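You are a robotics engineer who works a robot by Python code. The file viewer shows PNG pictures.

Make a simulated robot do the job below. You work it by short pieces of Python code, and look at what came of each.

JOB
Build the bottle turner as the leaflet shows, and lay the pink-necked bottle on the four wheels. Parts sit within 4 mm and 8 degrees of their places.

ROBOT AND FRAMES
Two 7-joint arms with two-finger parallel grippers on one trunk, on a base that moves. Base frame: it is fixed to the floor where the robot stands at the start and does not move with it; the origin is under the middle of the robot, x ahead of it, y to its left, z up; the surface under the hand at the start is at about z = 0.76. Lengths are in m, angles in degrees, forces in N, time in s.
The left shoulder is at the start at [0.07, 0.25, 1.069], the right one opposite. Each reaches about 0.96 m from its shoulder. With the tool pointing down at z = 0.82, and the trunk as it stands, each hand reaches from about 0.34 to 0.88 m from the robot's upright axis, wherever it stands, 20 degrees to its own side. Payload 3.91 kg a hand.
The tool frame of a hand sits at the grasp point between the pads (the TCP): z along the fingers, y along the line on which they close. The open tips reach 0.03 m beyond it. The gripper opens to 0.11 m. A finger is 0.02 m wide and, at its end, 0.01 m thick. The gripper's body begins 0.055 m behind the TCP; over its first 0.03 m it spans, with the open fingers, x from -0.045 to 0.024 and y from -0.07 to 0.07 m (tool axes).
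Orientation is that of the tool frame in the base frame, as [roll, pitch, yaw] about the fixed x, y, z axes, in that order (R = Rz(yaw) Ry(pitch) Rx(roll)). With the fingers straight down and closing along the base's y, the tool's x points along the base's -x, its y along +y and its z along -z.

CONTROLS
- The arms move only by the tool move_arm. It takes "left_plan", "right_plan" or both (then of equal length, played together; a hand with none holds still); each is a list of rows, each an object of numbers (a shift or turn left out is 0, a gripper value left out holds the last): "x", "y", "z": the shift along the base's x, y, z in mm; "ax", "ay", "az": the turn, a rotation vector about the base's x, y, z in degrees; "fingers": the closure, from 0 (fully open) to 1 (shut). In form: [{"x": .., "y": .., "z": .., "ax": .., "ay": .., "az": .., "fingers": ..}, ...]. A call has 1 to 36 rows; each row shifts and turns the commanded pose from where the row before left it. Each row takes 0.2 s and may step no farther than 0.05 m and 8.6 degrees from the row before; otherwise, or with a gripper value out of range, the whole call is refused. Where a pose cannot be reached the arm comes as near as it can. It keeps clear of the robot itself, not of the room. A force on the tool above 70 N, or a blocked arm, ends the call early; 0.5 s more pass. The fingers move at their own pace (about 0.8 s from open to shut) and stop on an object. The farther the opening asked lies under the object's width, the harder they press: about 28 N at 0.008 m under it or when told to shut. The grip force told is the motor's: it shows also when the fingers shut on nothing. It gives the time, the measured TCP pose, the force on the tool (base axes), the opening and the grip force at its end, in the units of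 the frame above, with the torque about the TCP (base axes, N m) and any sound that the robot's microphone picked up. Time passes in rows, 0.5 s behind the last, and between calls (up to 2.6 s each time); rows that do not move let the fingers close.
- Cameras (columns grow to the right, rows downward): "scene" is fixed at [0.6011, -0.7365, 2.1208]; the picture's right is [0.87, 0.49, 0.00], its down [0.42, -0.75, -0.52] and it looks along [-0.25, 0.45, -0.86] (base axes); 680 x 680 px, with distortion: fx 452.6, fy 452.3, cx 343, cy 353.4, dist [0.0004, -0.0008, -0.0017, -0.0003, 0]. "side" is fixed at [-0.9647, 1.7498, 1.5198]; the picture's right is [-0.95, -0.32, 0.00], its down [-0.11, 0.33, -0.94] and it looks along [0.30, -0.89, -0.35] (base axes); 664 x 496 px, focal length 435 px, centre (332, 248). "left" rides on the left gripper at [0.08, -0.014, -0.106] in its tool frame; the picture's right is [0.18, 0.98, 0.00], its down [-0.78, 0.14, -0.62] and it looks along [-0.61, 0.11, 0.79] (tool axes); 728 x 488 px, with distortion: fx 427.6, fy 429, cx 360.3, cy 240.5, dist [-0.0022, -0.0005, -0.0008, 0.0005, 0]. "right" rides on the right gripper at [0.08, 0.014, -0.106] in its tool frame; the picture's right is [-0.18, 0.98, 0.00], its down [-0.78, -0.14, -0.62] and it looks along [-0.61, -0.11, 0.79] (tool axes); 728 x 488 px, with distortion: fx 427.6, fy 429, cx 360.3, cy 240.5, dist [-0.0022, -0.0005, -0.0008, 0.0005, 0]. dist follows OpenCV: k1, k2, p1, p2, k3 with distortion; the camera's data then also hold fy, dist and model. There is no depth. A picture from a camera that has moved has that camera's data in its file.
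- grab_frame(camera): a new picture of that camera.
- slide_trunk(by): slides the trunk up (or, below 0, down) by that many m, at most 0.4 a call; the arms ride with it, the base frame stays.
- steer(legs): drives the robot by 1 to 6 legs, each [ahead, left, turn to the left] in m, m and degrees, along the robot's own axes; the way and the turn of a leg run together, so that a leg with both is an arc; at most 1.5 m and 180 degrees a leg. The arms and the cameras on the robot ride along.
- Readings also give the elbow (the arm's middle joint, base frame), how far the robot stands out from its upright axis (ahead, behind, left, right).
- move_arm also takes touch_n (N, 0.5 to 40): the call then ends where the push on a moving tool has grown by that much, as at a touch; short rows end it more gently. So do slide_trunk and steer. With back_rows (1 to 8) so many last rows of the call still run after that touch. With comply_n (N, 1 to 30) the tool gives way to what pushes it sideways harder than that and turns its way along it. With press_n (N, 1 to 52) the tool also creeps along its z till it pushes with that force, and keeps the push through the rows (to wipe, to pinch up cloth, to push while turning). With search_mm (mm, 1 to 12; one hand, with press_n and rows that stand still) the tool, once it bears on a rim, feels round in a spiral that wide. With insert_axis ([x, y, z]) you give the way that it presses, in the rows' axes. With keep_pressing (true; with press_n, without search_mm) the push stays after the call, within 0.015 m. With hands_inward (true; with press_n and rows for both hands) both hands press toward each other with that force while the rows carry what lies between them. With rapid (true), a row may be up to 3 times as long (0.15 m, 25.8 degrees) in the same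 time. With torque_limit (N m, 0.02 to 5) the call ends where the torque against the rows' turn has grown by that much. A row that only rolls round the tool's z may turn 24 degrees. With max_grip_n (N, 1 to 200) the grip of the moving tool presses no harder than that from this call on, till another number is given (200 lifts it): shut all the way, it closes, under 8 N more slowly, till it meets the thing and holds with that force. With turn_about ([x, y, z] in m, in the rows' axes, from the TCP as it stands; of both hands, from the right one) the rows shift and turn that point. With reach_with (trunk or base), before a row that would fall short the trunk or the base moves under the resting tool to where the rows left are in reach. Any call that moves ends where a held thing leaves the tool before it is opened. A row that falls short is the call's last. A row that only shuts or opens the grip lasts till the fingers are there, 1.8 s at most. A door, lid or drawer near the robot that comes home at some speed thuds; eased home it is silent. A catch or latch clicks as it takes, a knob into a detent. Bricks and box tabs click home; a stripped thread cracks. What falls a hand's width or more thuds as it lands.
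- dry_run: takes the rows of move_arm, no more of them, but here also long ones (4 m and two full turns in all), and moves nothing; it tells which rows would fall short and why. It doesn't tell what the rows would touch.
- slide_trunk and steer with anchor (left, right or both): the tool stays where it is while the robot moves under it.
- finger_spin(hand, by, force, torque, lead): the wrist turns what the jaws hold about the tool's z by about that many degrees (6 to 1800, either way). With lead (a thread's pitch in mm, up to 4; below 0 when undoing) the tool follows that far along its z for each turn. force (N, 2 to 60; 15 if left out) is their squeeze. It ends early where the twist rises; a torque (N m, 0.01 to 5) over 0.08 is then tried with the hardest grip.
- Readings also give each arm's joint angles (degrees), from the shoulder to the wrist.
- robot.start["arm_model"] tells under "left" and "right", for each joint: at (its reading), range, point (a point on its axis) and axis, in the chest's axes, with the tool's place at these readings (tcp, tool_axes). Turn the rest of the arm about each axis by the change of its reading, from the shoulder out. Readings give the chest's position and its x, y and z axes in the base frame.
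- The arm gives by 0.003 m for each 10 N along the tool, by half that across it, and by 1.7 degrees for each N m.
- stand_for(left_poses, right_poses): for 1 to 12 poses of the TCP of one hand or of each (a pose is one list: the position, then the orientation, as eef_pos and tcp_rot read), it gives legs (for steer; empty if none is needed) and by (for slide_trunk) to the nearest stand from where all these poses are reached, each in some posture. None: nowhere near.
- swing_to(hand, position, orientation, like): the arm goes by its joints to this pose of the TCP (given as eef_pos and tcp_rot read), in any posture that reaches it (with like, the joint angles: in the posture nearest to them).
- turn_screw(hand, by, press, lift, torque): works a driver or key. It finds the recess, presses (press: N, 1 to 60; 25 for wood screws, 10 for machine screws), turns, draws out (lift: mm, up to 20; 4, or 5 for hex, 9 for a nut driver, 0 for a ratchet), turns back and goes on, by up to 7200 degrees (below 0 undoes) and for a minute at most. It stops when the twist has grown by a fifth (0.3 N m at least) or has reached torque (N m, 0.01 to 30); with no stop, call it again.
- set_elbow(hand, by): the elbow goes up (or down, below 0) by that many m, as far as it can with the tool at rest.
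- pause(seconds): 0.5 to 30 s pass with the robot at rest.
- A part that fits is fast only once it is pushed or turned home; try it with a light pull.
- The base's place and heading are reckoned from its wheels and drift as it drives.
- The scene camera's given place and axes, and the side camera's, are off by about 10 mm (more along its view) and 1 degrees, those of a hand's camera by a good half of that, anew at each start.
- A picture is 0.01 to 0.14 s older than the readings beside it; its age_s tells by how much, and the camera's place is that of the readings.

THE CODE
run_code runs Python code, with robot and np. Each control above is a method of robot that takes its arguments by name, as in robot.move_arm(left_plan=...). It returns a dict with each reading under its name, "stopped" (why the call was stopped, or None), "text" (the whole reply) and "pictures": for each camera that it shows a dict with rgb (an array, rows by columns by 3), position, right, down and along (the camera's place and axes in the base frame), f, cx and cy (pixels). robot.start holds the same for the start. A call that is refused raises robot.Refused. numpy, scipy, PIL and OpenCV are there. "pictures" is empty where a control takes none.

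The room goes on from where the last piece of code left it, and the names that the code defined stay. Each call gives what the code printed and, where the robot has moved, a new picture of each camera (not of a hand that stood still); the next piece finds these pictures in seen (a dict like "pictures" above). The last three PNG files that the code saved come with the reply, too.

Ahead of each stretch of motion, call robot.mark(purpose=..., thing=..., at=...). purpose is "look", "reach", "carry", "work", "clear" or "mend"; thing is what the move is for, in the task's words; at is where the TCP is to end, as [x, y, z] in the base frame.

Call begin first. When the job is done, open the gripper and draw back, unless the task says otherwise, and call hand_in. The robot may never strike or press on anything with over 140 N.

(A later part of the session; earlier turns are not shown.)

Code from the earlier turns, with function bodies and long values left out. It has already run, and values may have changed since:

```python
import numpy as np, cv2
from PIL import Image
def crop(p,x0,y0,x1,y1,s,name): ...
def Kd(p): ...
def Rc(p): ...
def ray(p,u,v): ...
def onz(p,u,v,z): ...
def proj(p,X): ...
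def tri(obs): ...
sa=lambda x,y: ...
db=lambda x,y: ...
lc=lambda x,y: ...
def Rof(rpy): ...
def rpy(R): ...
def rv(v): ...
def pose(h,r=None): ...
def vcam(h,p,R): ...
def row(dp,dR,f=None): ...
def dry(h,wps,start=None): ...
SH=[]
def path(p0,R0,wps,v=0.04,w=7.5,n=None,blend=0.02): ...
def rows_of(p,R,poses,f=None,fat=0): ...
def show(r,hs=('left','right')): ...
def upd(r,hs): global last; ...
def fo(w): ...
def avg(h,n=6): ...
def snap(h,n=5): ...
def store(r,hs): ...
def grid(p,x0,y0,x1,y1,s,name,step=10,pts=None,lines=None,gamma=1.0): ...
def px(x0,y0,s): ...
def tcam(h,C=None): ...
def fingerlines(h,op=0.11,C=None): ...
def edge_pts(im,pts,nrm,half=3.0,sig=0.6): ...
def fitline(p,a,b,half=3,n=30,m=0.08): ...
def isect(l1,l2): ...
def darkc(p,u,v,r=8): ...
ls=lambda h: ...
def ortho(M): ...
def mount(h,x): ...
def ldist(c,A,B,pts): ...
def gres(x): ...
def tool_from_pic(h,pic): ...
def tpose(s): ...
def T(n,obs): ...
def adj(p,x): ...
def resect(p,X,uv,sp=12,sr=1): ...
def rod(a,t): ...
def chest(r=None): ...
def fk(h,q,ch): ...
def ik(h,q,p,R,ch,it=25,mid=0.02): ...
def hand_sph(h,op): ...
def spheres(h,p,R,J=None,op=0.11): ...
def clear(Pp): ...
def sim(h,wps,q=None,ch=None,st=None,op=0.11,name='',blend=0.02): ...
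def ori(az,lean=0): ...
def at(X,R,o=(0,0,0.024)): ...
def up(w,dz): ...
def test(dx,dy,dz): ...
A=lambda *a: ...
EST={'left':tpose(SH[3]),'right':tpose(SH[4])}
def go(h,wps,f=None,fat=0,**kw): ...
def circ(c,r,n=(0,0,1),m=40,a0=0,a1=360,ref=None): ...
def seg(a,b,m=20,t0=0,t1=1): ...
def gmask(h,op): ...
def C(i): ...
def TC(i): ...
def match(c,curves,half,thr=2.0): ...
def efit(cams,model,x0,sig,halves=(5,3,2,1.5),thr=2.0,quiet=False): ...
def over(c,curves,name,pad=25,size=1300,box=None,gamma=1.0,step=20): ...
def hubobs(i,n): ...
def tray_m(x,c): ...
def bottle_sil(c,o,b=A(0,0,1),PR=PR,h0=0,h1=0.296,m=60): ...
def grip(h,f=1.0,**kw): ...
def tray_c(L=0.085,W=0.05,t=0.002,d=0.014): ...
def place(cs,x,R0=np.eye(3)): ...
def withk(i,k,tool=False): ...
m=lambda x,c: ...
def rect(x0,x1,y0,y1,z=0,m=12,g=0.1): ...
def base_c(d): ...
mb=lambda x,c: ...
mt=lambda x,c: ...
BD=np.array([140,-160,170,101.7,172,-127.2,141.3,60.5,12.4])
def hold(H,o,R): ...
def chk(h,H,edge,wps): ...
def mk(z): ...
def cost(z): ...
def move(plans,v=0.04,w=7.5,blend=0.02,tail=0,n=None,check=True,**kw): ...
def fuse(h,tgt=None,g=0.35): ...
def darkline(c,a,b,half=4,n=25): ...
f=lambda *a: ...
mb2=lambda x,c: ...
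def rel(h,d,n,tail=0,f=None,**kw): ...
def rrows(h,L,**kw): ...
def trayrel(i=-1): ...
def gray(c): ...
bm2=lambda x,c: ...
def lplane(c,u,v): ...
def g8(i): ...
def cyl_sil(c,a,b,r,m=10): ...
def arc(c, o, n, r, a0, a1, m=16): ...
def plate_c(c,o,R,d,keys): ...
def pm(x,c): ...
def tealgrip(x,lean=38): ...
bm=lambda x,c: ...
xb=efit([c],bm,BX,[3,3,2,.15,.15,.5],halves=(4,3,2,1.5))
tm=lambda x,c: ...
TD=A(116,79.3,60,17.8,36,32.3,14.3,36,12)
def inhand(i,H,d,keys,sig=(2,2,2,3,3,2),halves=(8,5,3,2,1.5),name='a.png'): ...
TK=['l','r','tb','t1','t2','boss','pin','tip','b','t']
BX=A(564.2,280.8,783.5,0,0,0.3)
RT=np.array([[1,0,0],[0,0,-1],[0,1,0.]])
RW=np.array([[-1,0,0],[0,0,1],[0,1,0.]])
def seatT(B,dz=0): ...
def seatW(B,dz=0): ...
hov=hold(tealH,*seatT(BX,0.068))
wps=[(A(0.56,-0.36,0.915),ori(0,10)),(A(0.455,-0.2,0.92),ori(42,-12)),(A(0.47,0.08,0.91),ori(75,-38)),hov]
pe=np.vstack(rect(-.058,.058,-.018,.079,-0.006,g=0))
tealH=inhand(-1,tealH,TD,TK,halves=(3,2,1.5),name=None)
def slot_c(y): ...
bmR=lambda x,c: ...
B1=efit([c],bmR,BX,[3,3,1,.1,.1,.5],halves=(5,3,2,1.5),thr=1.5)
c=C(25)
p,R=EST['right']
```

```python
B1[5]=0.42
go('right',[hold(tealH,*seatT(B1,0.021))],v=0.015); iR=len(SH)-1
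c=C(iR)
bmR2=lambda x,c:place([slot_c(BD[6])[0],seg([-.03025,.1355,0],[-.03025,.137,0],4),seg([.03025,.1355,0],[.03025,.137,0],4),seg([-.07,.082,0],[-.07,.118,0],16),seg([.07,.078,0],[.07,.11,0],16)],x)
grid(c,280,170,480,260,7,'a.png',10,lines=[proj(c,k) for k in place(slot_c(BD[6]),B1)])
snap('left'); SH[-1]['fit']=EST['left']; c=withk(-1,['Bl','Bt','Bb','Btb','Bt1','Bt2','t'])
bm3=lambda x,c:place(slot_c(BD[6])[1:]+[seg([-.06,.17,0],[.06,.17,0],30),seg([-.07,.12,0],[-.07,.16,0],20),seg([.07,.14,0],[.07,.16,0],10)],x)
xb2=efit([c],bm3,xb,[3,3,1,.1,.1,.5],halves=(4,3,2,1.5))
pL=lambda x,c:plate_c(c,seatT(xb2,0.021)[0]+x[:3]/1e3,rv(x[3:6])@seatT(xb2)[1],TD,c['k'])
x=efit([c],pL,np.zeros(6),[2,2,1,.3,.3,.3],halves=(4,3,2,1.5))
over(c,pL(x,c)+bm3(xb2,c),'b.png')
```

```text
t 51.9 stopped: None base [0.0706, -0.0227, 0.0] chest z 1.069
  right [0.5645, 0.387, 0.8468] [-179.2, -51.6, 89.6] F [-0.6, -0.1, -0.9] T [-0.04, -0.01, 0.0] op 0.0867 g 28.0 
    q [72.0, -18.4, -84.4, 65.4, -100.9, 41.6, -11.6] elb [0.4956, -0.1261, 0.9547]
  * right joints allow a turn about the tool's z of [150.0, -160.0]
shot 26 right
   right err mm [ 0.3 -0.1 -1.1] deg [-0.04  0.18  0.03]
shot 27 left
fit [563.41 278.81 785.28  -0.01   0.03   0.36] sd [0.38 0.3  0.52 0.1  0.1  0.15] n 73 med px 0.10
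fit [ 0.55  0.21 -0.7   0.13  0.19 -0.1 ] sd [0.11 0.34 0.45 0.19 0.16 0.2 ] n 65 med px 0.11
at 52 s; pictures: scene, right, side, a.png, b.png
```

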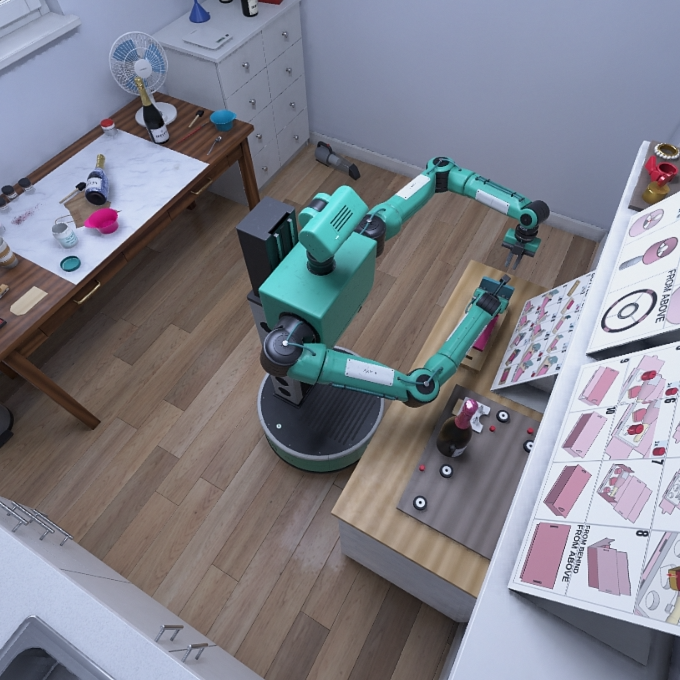

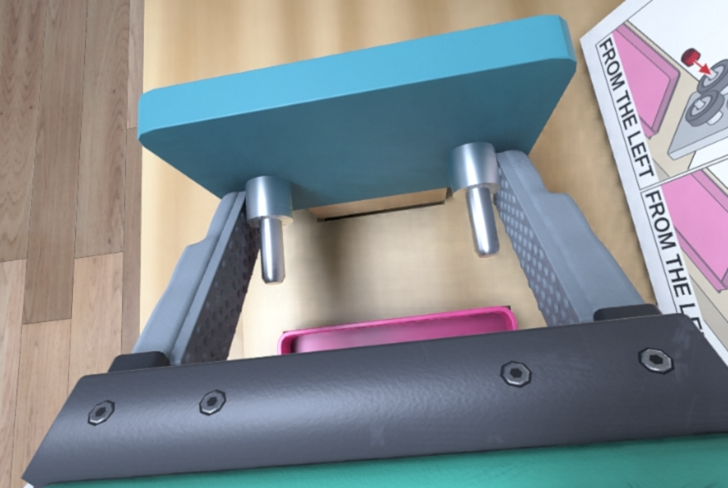

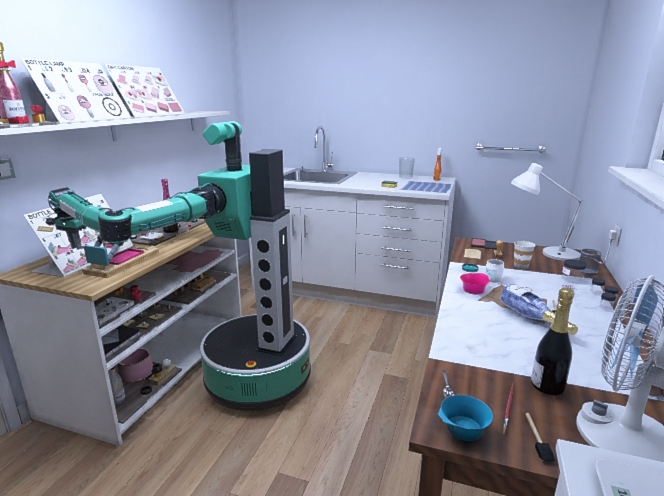

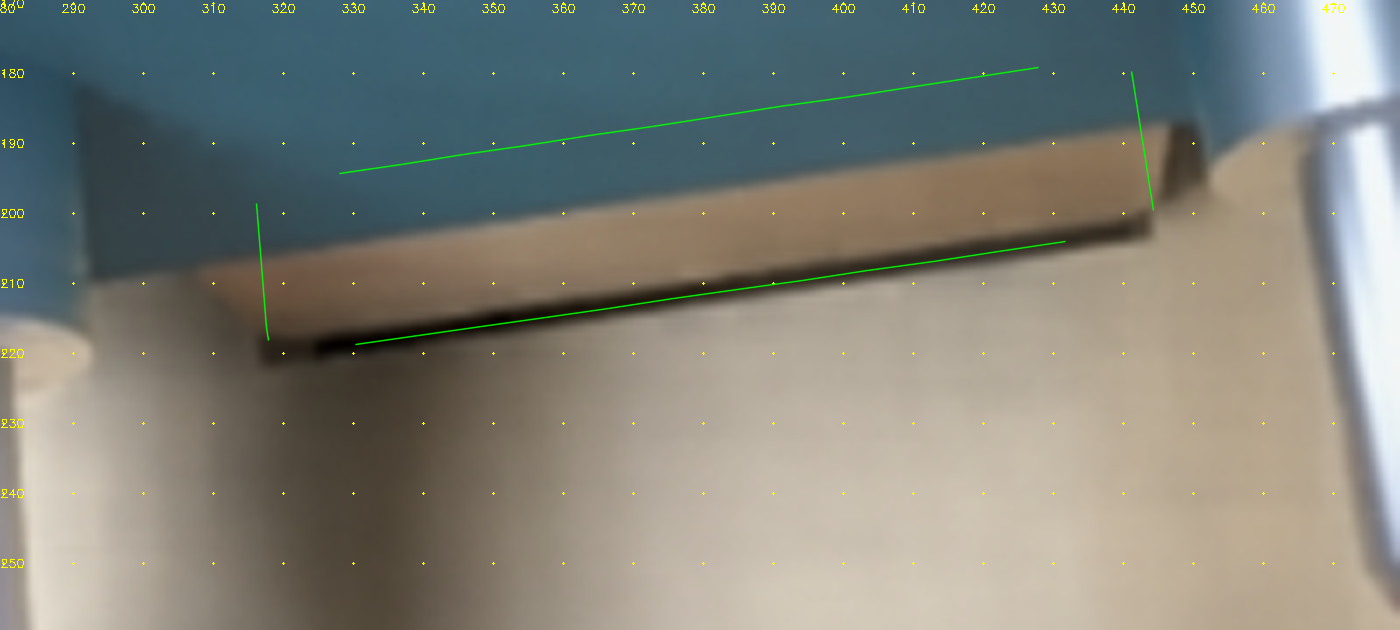

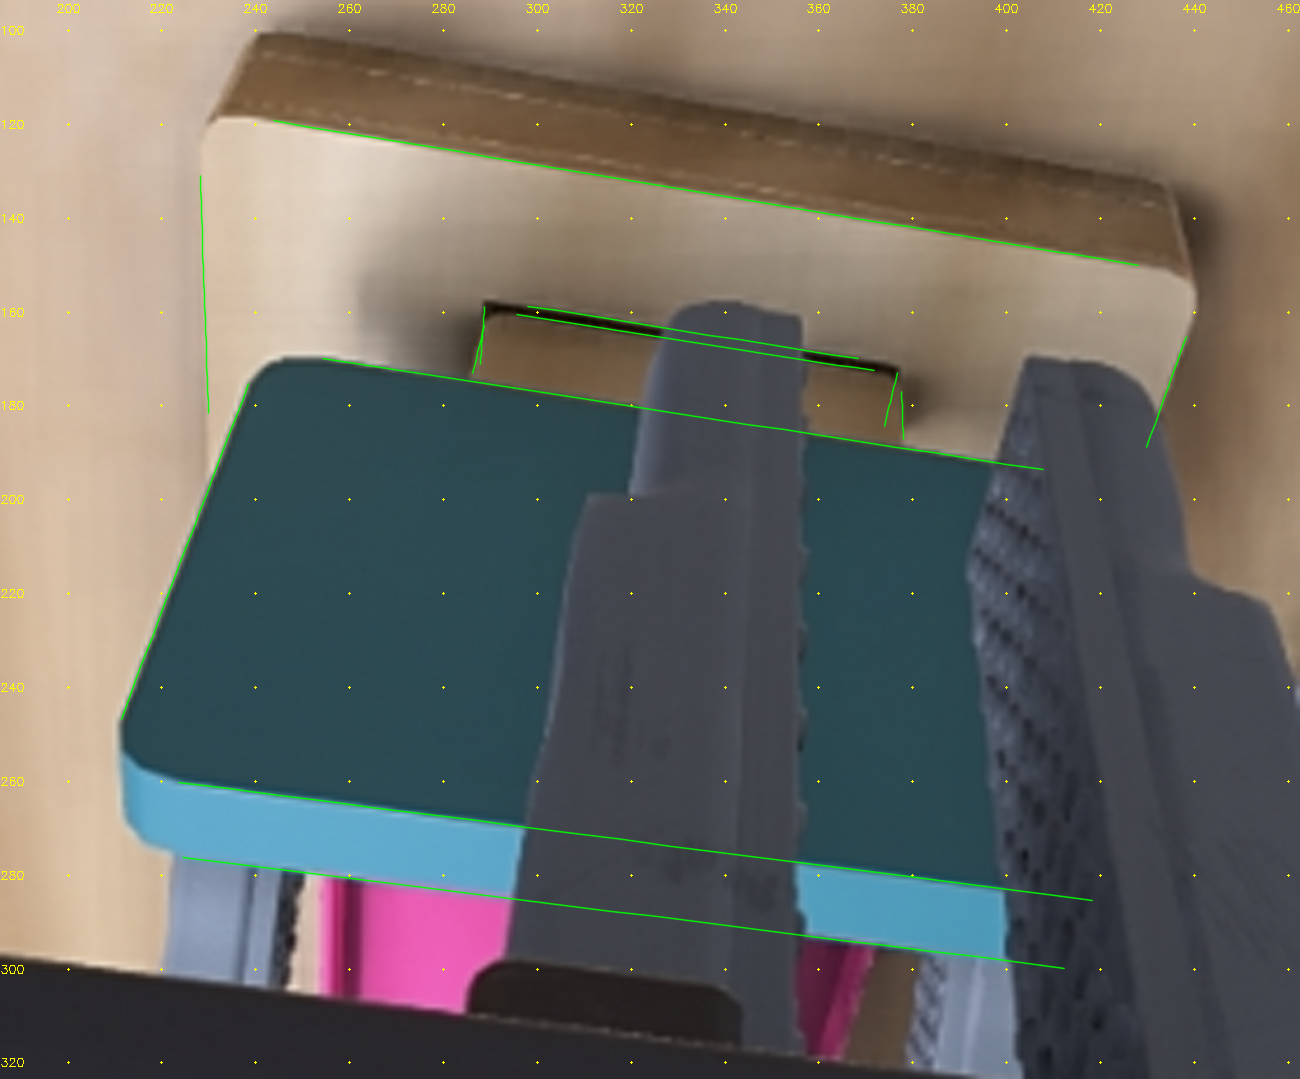

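```python
robot.mark(purpose='work',thing='teal plate',at=hold(tealH,*seatT(B1))[0].tolist())
r=rrows('right',[(-0.35,-0.35,-0.6)]+[(0,0,-1.2)]*4+[(0,0,-2)]*10,touch_n=12)
H2=inhand(-1,tealH,TD,['l','r','boss','pin','tip','t'],halves=(5,3,2,1.5),name=None)
p,R=EST['right']; print('shoulder',p+R@H2[0],'seat',seatT(B1)[0])
def leftcheck(dz):
    snap('left'); SH[-1]['fit']=EST['left']; c=withk(-1,['Bl','Bt','Bb','t'])
    b=efit([c],lambda x,c:bm3(x,c)[3:],xb2,[3,3,.01,.01,.01,.5],halves=(4,3,2,1.5))
    pL=lambda x,c:plate_c(c,seatT(b)[0]+x[:3]/1e3,rv(x[3:6])@seatT(b)[1],TD,c['k'])
    x=efit([c],pL,A(0,0,dz,0,0,0),[1,.3,3,1,1,.5],halves=(4,3,2,1.5)); over(c,pL(x,c),'b.png',size=900)
leftcheck((p+R@H2[0]-seatT(B1)[0])[2]*1e3)
```

```text
t 55.1 stopped: None base [0.0706, -0.0227, 0.0] chest z 1.0697
  right [0.5637, 0.3869, 0.8276] [-179.4, -52.3, 89.6] F [1.6, -1.8, 8.9] T [0.18, 0.01, -0.04] op 0.0867 g 28.2 
    q [70.0, -18.3, -85.4, 64.6, -101.4, 39.8, -12.9] elb [0.4895, -0.1287, 0.9421]
  * right joints allow a turn about the tool's z of [140.0, -160.0]
shot 28 right
   right err mm [ 0.2 -0.4  5.2] deg [ 0.57  0.02 -0.11]
fit [ 0.12  0.08  0.07 -0.06  0.17 -0.06] sd [0.16 0.12 0.1  0.19 0.13 0.11] n 118 med px 0.11
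shoulder [0.5632 0.4173 0.784 ] seat [0.5632 0.4175 0.7832]
shot 29 left
fit [563.93 279.71 785.28  -0.01   0.03   0.4 ] sd [0.36 0.1  0.01 0.01 0.01 0.14] n 53 med px 0.09
fit [ 0.06 -0.01  0.89  0.69  0.12 -0.14] sd [0.2  0.29 0.57 0.3  0.25 0.28] n 52 med px 0.08
at 55 s; pictures: scene, right, side, b.png
```

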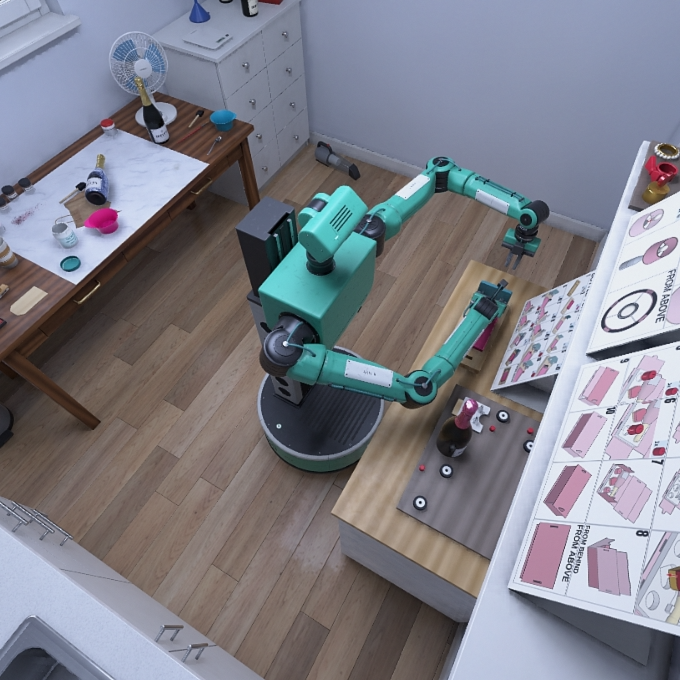

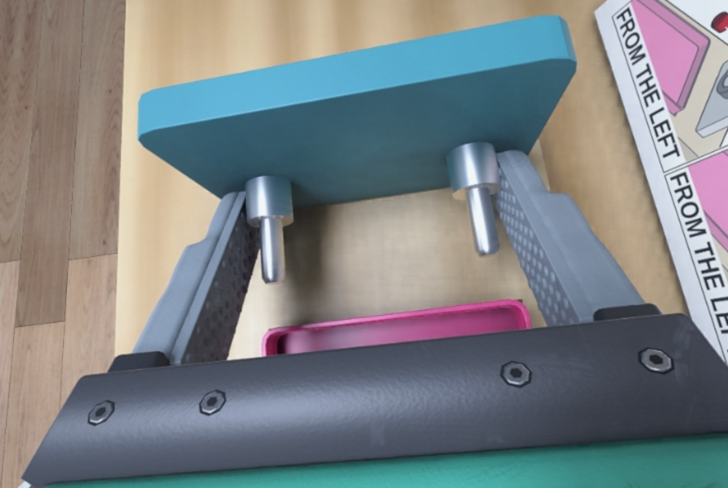

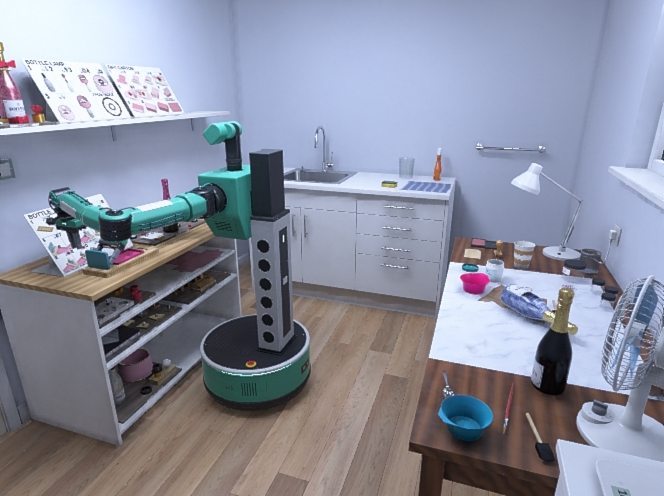

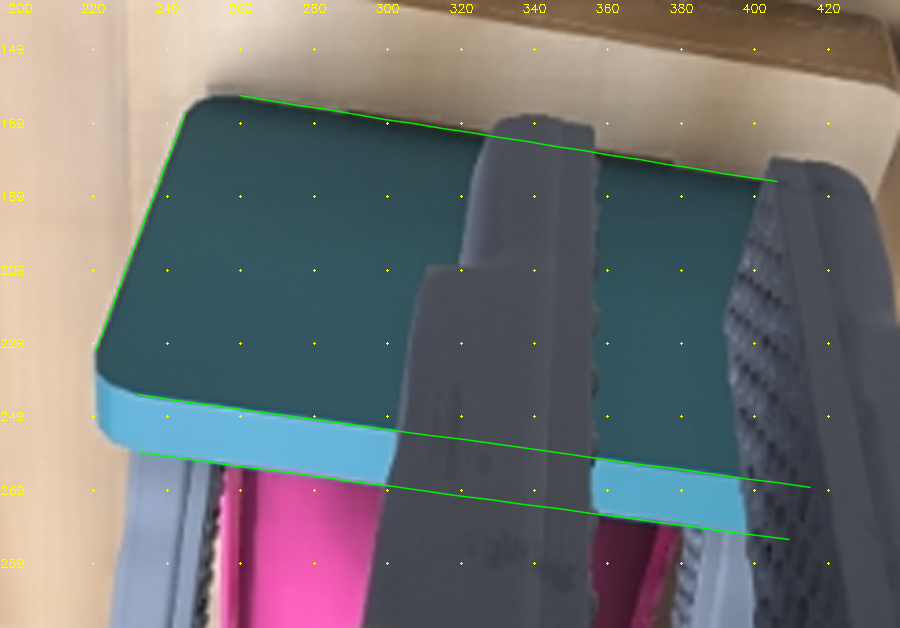

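```python
tealH=H2
r=rrows('right',[(0,0.3,0,-0.3,0,0),(0,0.3,0,-0.3,0,0),(0,0,0,-0.3,0,0),(0,0,0),(0,0,0)],press_n=20,insert_axis=[0,0,-1])
H2=inhand(-1,tealH,TD,['l','r','boss','pin','tip','t'],halves=(5,3,2,1.5),name=None)
p,R=EST['right']; print('shoulder',p+R@H2[0],'seat',seatT(B1)[0])
leftcheck(0.5)
```

```text
t 56.3 stopped: None base [0.0705, -0.0227, 0.0] chest z 1.0696
  right [0.5647, 0.3857, 0.8229] [-179.5, -52.1, 89.9] F [0.8, -2.4, 14.7] T [0.3, -0.02, 0.03] op 0.0868 g 27.9 
    q [69.8, -18.4, -85.5, 64.1, -101.0, 39.9, -13.8] elb [0.4906, -0.129, 0.9416]
  * left_mean force [0.13, -0.34, 0.28]
  * right_mean force [1.25, -2.26, 15.68]
  * right joints allow a turn about the tool's z of [130.0, -150.0]
shot 30 right
fit [ 3.49  0.01 -2.06 -0.09  1.57  0.13] sd [0.15 0.11 0.09 0.18 0.12 0.1 ] n 117 med px 0.12
shoulder [0.5637 0.4175 0.7838] seat [0.5632 0.4175 0.7832]
shot 31 left
fit [563.72 279.46 785.28  -0.01   0.03   0.34] sd [0.37 0.1  0.01 0.01 0.01 0.14] n 53 med px 0.10
fit [ 0.08  0.03  1.22  1.81  0.2  -0.05] sd [0.2  0.29 0.57 0.3  0.25 0.28] n 49 med px 0.07
at 56 s; pictures: scene, right, side, b.png
```

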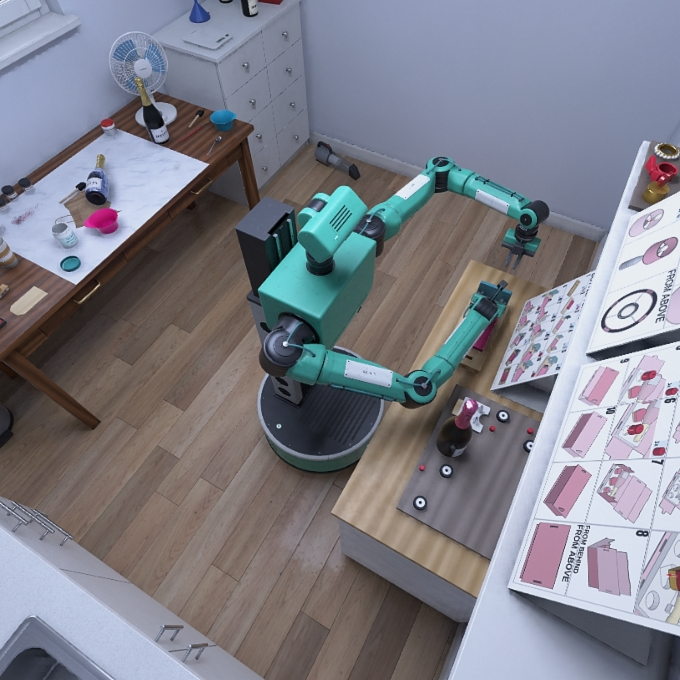

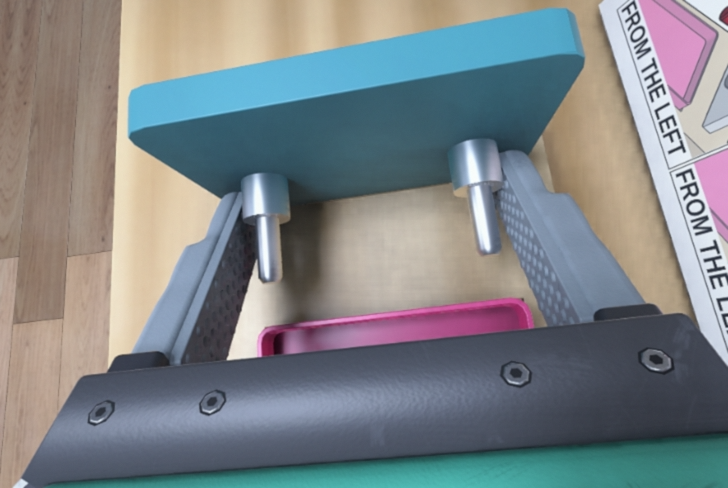

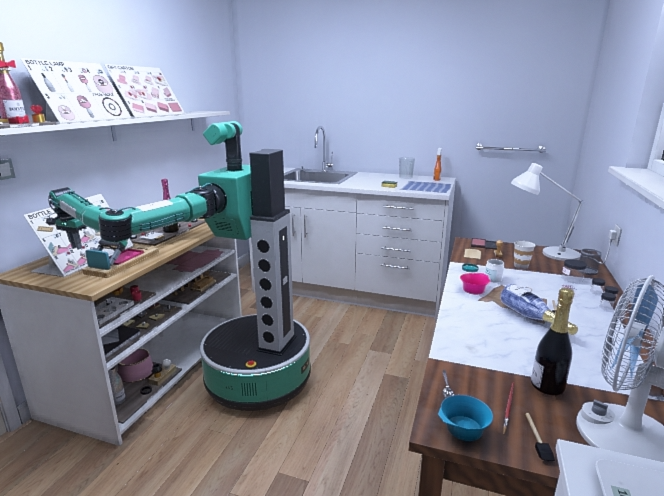

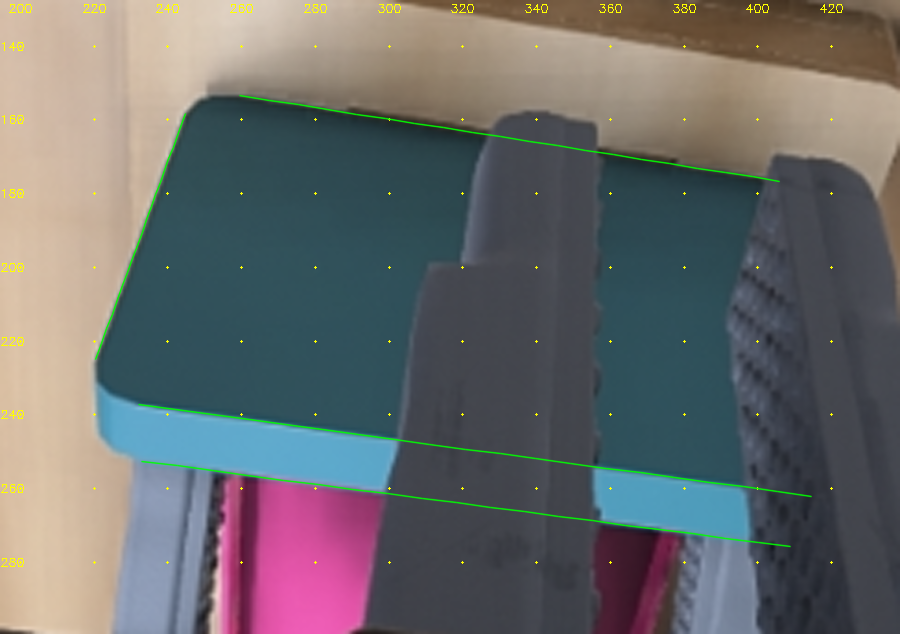

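```python
tealH=H2
print(r['text'][-500:])
r=rrows('right',[(0,0.3,2.5),(0,0.3,2.5),(0,0,0),(0,0,0),(0,0,0)])
H2=inhand(-1,tealH,TD,['l','r','boss','pin','tip','t'],halves=(5,3,2,1.5),name=None)
p,R=tpose(SH[-1]); print('shoulder',p+R@H2[0],'seat',seatT(B1)[0])
leftcheck(1)
```

```text
]
right_torque: [0.3, -0.02, 0.03]
right_opening: 0.0868
right_grip_force: 27.9
right_joint angles: [69.8, -18.4, -85.5, 64.1, -101.0, 39.9, -13.8]
right_elbow: [0.4906, -0.129, 0.9416]
right joints allow a turn about the tool's z of: [130.0, -150.0]
trunk travel left (down, up): [-0.504, 0.436]
robot x, y, heading: [0.0705, -0.0227, 0.0]
stands out: [0.562, 0.29, 0.711, 0.323]
chest position: [0.0725, -0.0232, 1.0696]
chest axes: [[1.0, 0.0, -0.0025], [0.0, 1.0, -0.0017], [0.0025, 0.0017, 1.0]]
t 57.4 stopped: None base [0.0705, -0.0227, 0.0] chest z 1.0696
  right [0.5638, 0.3866, 0.8237] [-179.5, -51.4, 90.0] F [1.2, -3.6, 6.7] T [0.09, -0.11, -0.02] op 0.0867 g 28.1 
    q [70.2, -18.7, -85.7, 63.9, -101.0, 40.5, -13.4] elb [0.4888, -0.1282, 0.9449]
  * left_mean force [-0.39, -0.44, -0.06]
  * right_mean force [0.81, -3.62, 6.89]
  * right joints allow a turn about the tool's z of [130.0, -150.0]
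shot 32 right
   right err mm [-0.8  0.2 -4.3] deg [-0.72  0.06  0.06]
fit [-0.03  0.11 -0.13 -0.01 -0.2  -0.  ] sd [0.15 0.11 0.09 0.17 0.12 0.1 ] n 117 med px 0.10
shoulder [0.5629 0.4177 0.7841] seat [0.5632 0.4175 0.7832]
shot 33 left
fit [563.6  279.47 785.28  -0.01   0.03   0.35] sd [0.37 0.1  0.01 0.01 0.01 0.14] n 53 med px 0.10
fit [-0.02  0.05  0.57  1.17  0.11 -0.02] sd [0.2  0.29 0.56 0.28 0.25 0.27] n 53 med px 0.08
at 57 s; pictures: scene, side, b.png
```

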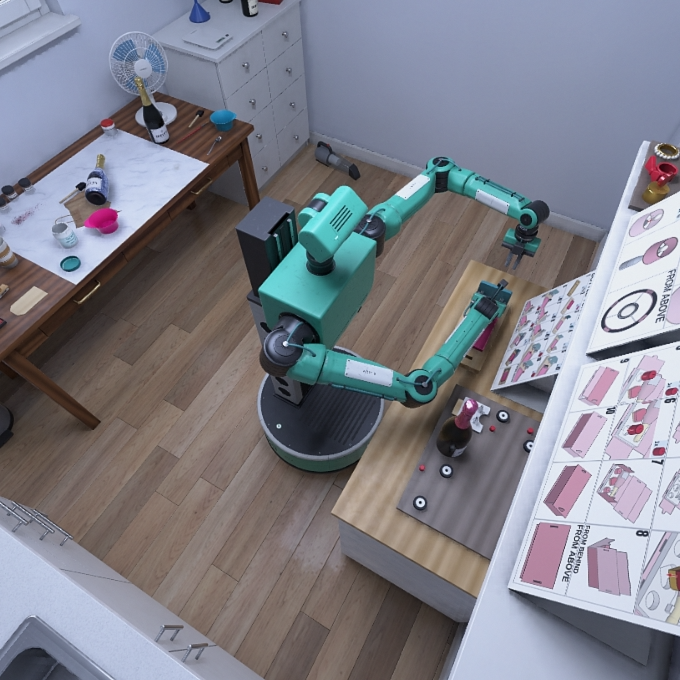

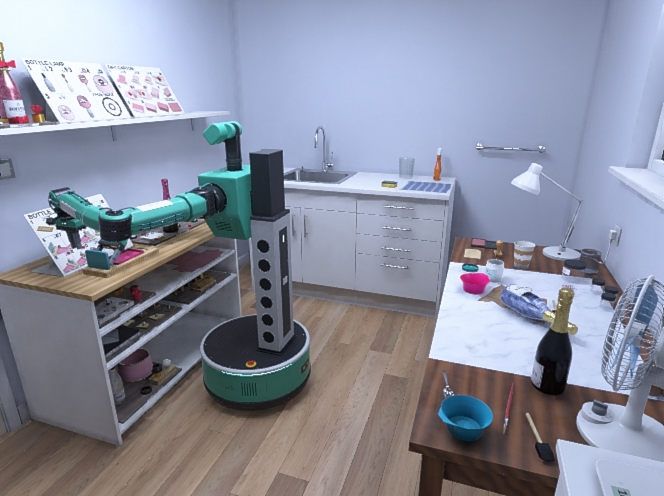

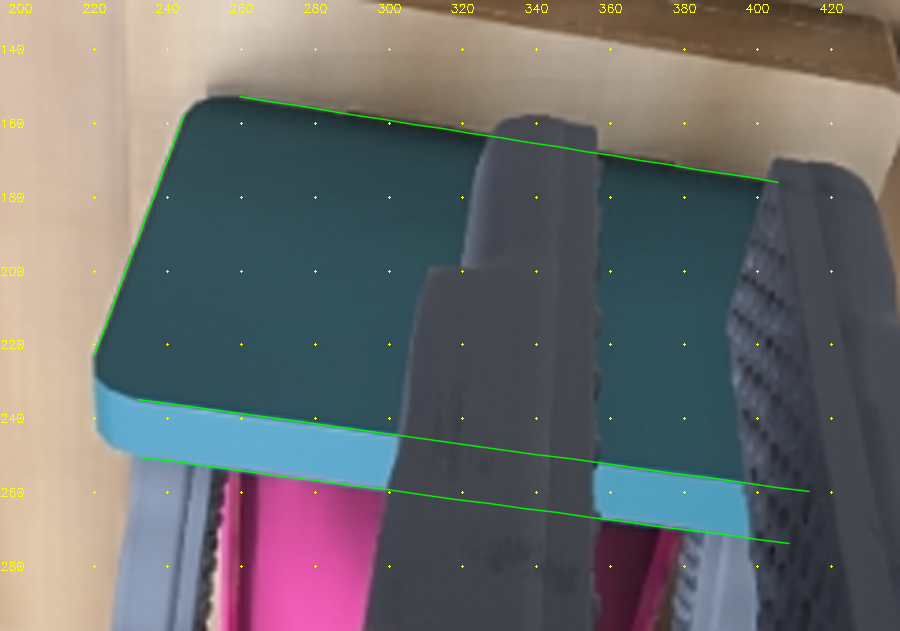

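```python
tealH=H2
r=rrows('right',[(0,-0.4,3.2),(0,-0.4,3.2),(0,0,0),(0,0,0),(0,0,0)])
H2=inhand(-1,tealH,TD,['l','r','boss','pin','tip','t'],halves=(5,3,2,1.5),name=None)
p,R=tpose(SH[-1]); print('shoulder',p+R@H2[0],'seat',seatT(B1)[0])
ims=[]
for i in(32,-1):
    grid(C(i),280,165,470,230,7,'a.png',10,gamma=0.7); ims.append(np.array(Image.open('a.png')))
Image.fromarray(np.vstack(ims)).save('a.png')
leftcheck(1)
```

```text
t 58.5 stopped: None base [0.0705, -0.0226, 0.0] chest z 1.0686
  right [0.5645, 0.3871, 0.827] [-179.0, -51.0, 89.6] F [0.4, -1.1, -0.8] T [-0.08, 0.02, -0.01] op 0.0867 g 28.0 
    q [70.6, -18.8, -85.4, 64.0, -100.6, 41.1, -13.1] elb [0.4922, -0.1257, 0.9482]
  * left_mean force [0.32, -0.13, 0.16]
  * right_mean force [0.12, -0.48, -1.11]
  * right joints allow a turn about the tool's z of [140.0, -160.0]
shot 34 right
   right err mm [ 0.8  1.3 -3.3] deg [-0.34  0.26 -0.02]
fit [-0.18  0.   -0.14 -0.02 -0.36 -0.  ] sd [0.15 0.11 0.09 0.18 0.12 0.1 ] n 120 med px 0.12
shoulder [0.5635 0.4177 0.787 ] seat [0.5632 0.4175 0.7832]
shot 35 left
fit [563.59 278.99 785.28  -0.01   0.03   0.42] sd [0.36 0.1  0.01 0.01 0.01 0.14] n 53 med px 0.08
fit [-0.    0.02 -0.39  0.11  0.43 -0.01] sd [0.25 0.3  0.57 0.93 0.36 0.34] n 32 med px 0.07
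at 59 s; pictures: scene, right, side, a.png, b.png
```

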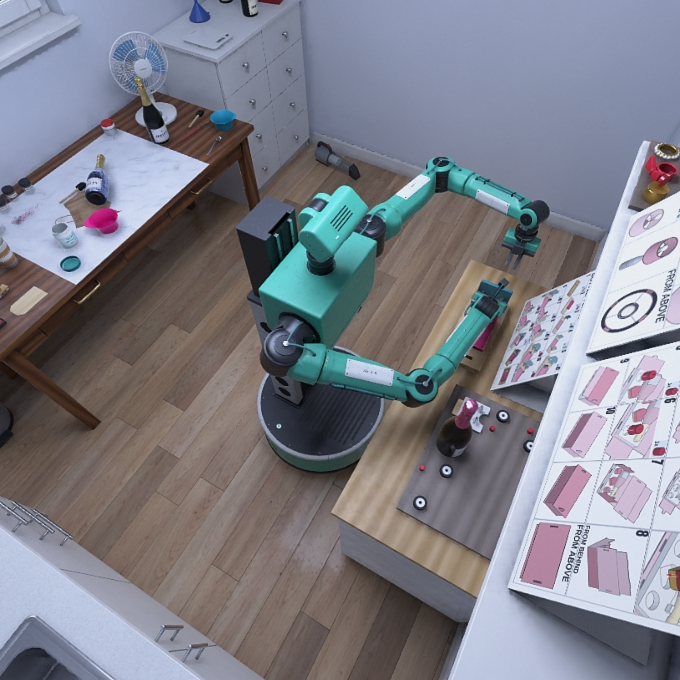

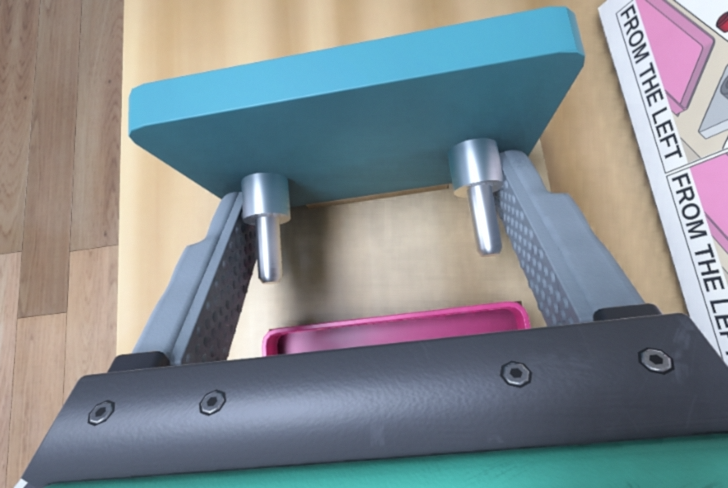

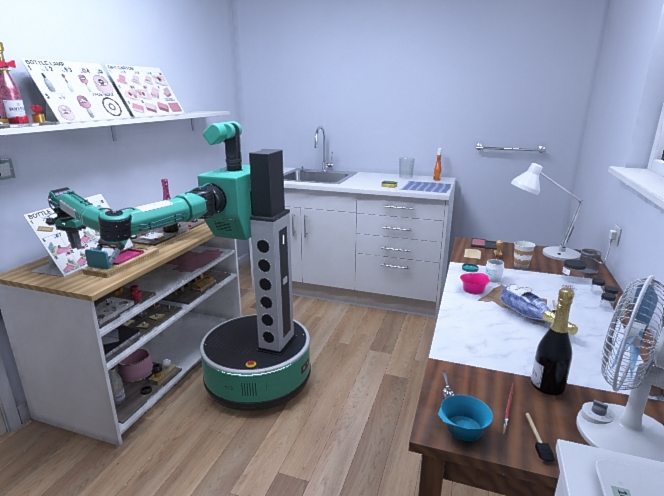

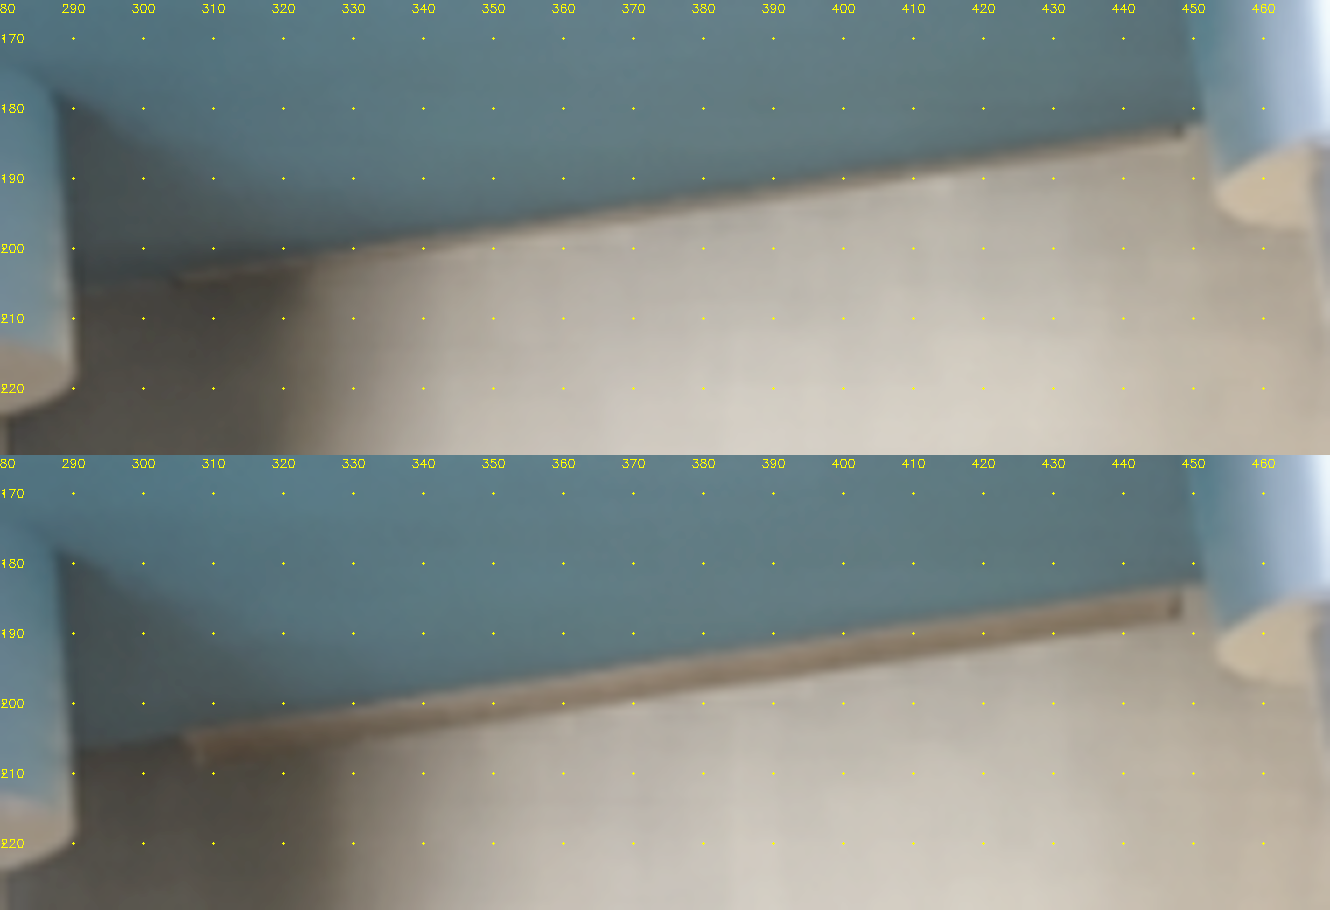

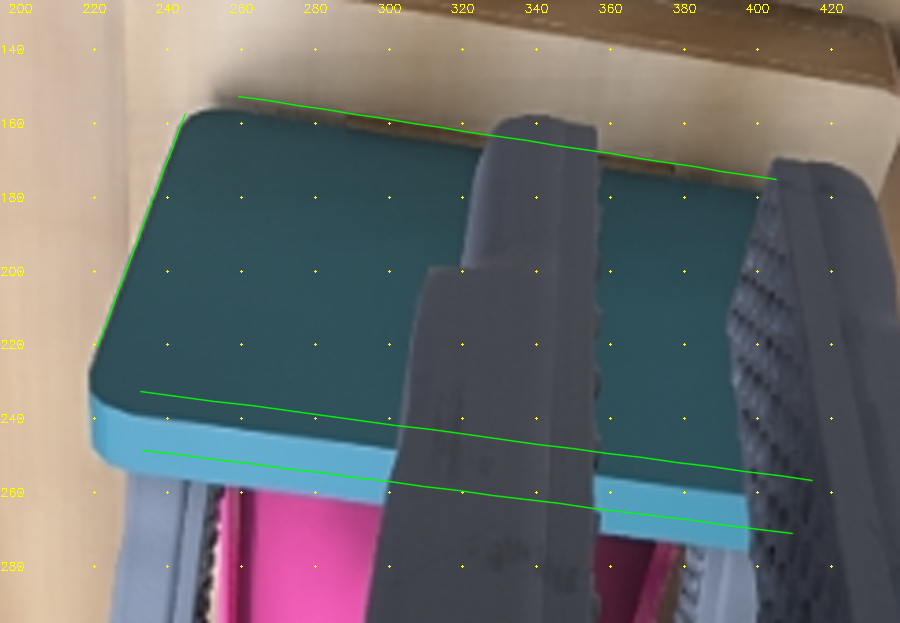

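```python
tealH=H2
def gap2(opL=0.02,opR=0.09,pl=None,pr=None):
    a=spheres('left',*(pl or EST['left']),None,opL); b=spheres('right',*(pr or EST['right']),None,opR)
    return (np.linalg.norm(a[:,None,:3]-b[None,:,:3],axis=2)-a[:,None,3]-b[None,:,3]).min()
r=rrows('right',[(0,-0.1,-1.8),(0,0,-1.8)])
top=A(0.5629,0.4218,0.7838+0.0793)
pw=at(top,ori(90,15),(0.0096,0,0.03))
print('gap',gap2(pl=pw),gap2(pl=up(pw,0.012))); sim('left',[up(pw,0.02),pw],op=0.02)
robot.mark(purpose='reach',thing='teal plate',at=pw[0].tolist())
go('left',[(pw[0]+[0,0.012,0.022],pw[1]),up(pw,0.008)],v=0.025,blend=0.006)
c=withk(-1,['Bl','Br','Bt','Bb','t'])
pL=lambda x,c:plate_c(c,seatT(xb)[0]+x[:3]/1e3,rv(x[3:6])@seatT(xb)[1],TD,c['k'])
x=efit([c],pL,A(0,0.5,0,0,0,0),[3,3,3,1,.5,.5],halves=(8,5,3,2,1.5)); over(c,pL(x,c),'b.png',size=1000)
o=seatT(xb)[0]+x[:3]/1e3; topc=o+rv(x[3:6])@seatT(xb)[1]@A(0,0.0793,-0.006); p,R=EST['left']; print('top - tip corner',(topc-(p+R@A(0.0096,0,0.03)))*1e3)
```

```text
t 59.3 stopped: None base [0.0706, -0.0227, 0.0] chest z 1.0687
  right [0.5642, 0.3864, 0.8234] [-179.1, -51.0, 89.6] F [-0.2, 0.5, 0.2] T [-0.02, -0.06, 0.01] op 0.0867 g 28.2 
    q [70.3, -18.8, -85.6, 63.9, -100.7, 40.9, -13.3] elb [0.4901, -0.1263, 0.9468]
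  * right joints allow a turn about the tool's z of [140.0, -160.0]
shot 36 right
   right err mm [ 0.1 -0.6  0.5] deg [-0.   -0.06 -0.03]
gap 0.020258396623881885 0.022035357551705426
         l q [ 86  81 -84 108 103 -86 -63] elb [0.22 0.62 1.06] err 0/0 {'bot': 523, 'leaf': 143, 'tab': 99, 'shelf': 223}
t 61.7 stopped: None base [0.0705, -0.0227, 0.0] chest z 1.0686
  left [0.564, 0.4204, 0.9007] [179.9, 15.2, 90.1] F [0.2, -0.6, 0.8] T [0.02, -0.01, 0.0] op 0.0162 g 0.2 
    q [84.8, 81.0, -81.4, 108.1, 103.6, -86.5, -63.0] elb [0.2218, 0.6174, 1.0645]
  * left joints allow a turn about the tool's z of [100.0, -230.0]
shot 37 left
   left err mm [ 0.5  0.8 -1.3] deg [-0.16 -0.03  0.02]
fit [ 0.75  0.24  0.18  0.98  0.22 -0.1 ] sd [0.1  0.11 0.17 0.1  0.15 0.14] n 90 med px 0.14
top - tip corner [ 0.961  -2.2885 -6.2981]
at 62 s; pictures: scene, right, left, side, b.png
```

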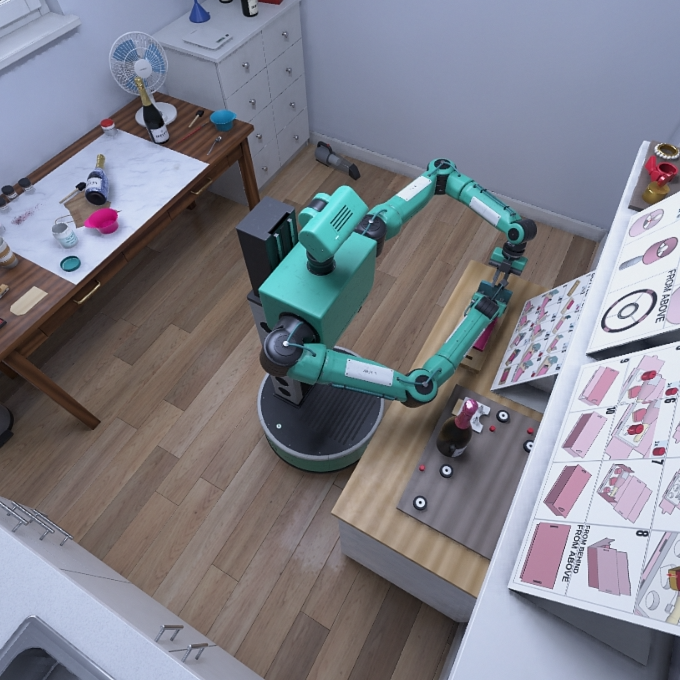

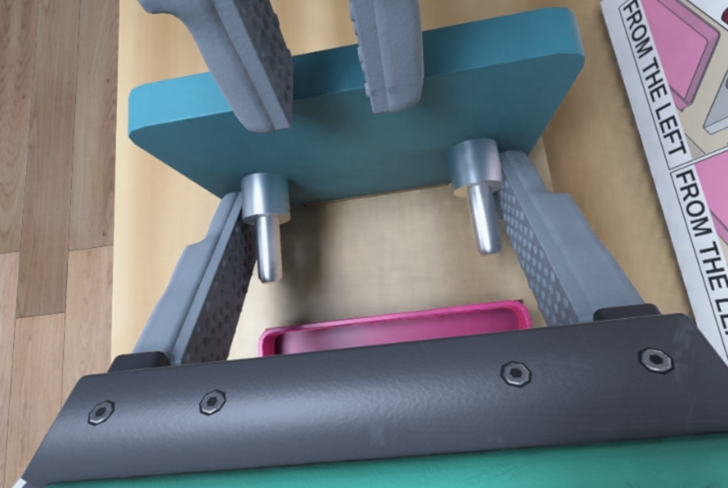

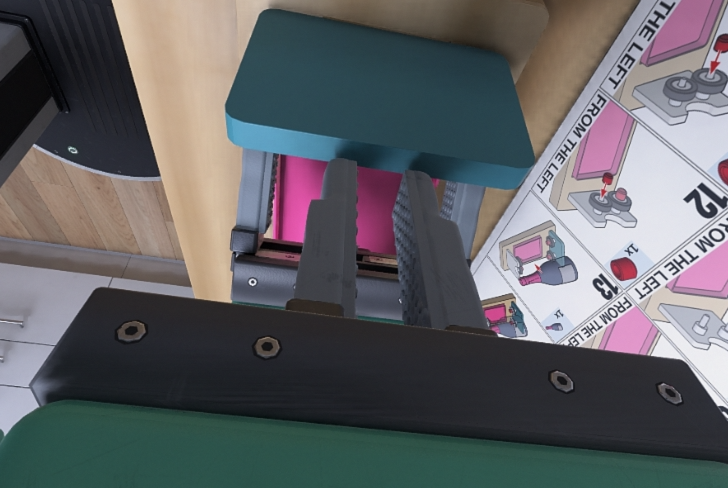

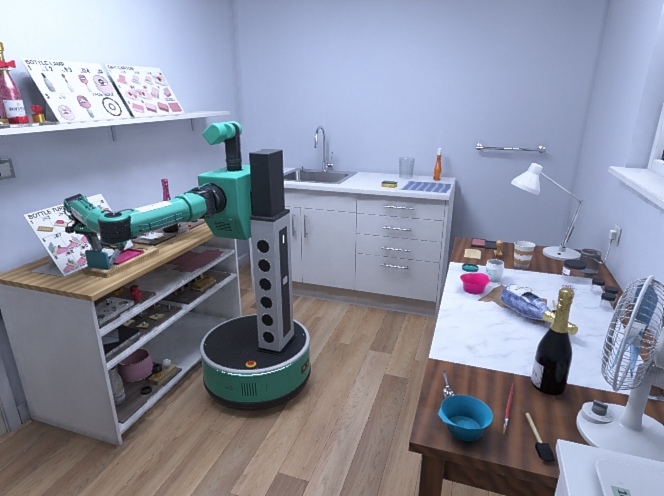

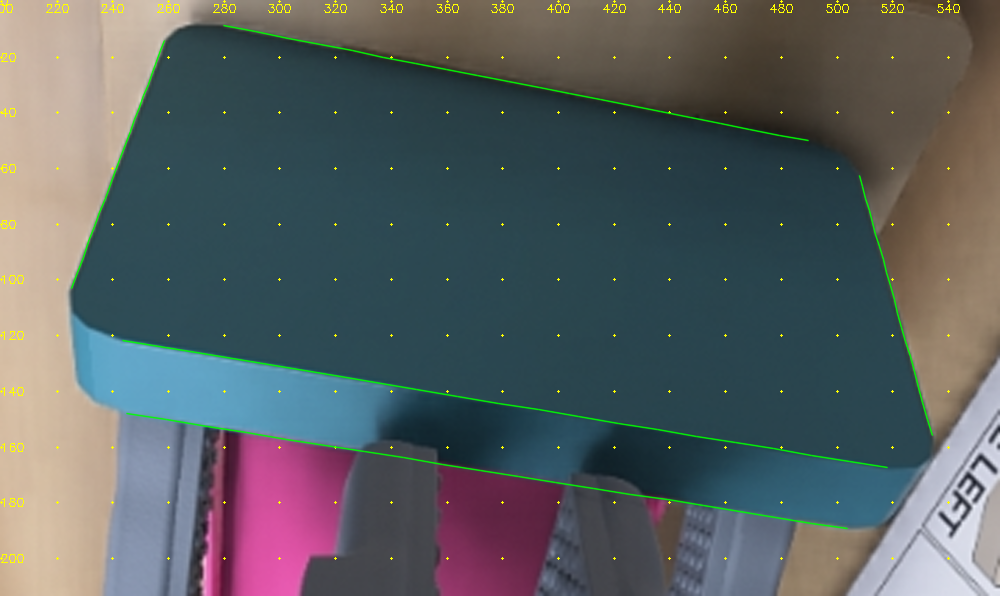

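```python
snap('right'); i0=len(SH)-1
robot.mark(purpose='work',thing='teal plate',at=pw[0].tolist())
r=rrows('left',[(0.5,-1,-3),(0.4,-0.8,-3)]+[(0,0,0)]*8,press_n=40,insert_axis=[0,0,-1])
show(r,['right']); snap('right')
ims=[]
for i in(32,i0,-1):
    grid(C(i),280,170,470,220,7,'a.png',10,gamma=0.7); ims.append(np.array(Image.open('a.png')))
Image.fromarray(np.vstack(ims)).save('a.png')
```

```text
shot 38 right
t 63.9 stopped: None base [0.0705, -0.0227, 0.0] chest z 1.0695
  left [0.5634, 0.4184, 0.8983] [179.8, 15.1, 90.0] F [-6.5, 1.8, 40.5] T [0.12, 0.34, -0.03] op 0.0162 g 0.1 
    q [83.8, 80.6, -81.3, 107.5, 103.2, -85.9, -63.4] elb [0.2255, 0.6156, 1.0656]
  * left_mean force [-5.74, 1.51, 39.12]
  * right_mean force [3.61, 1.91, -2.72]
  * left joints allow a turn about the tool's z of [100.0, -230.0]
shot 39 left
t 63.9 stopped: None base [0.0705, -0.0227, 0.0] chest z 1.0695
  right [0.5639, 0.3855, 0.8245] [-179.2, -51.0, 89.9] F [4.8, 1.0, -3.5] T [-0.07, 0.08, 0.45] op 0.0867 g 27.6 
    q [70.1, -19.1, -85.5, 62.9, -100.1, 41.0, -14.4] elb [0.4889, -0.1244, 0.9428]
  * left_mean force [-5.74, 1.51, 39.12]
  * right_mean force [3.61, 1.91, -2.72]
  * left joints allow a turn about the tool's z of [100.0, -230.0]
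shot 40 right
at 64 s; pictures: scene, left, side, a.png
```

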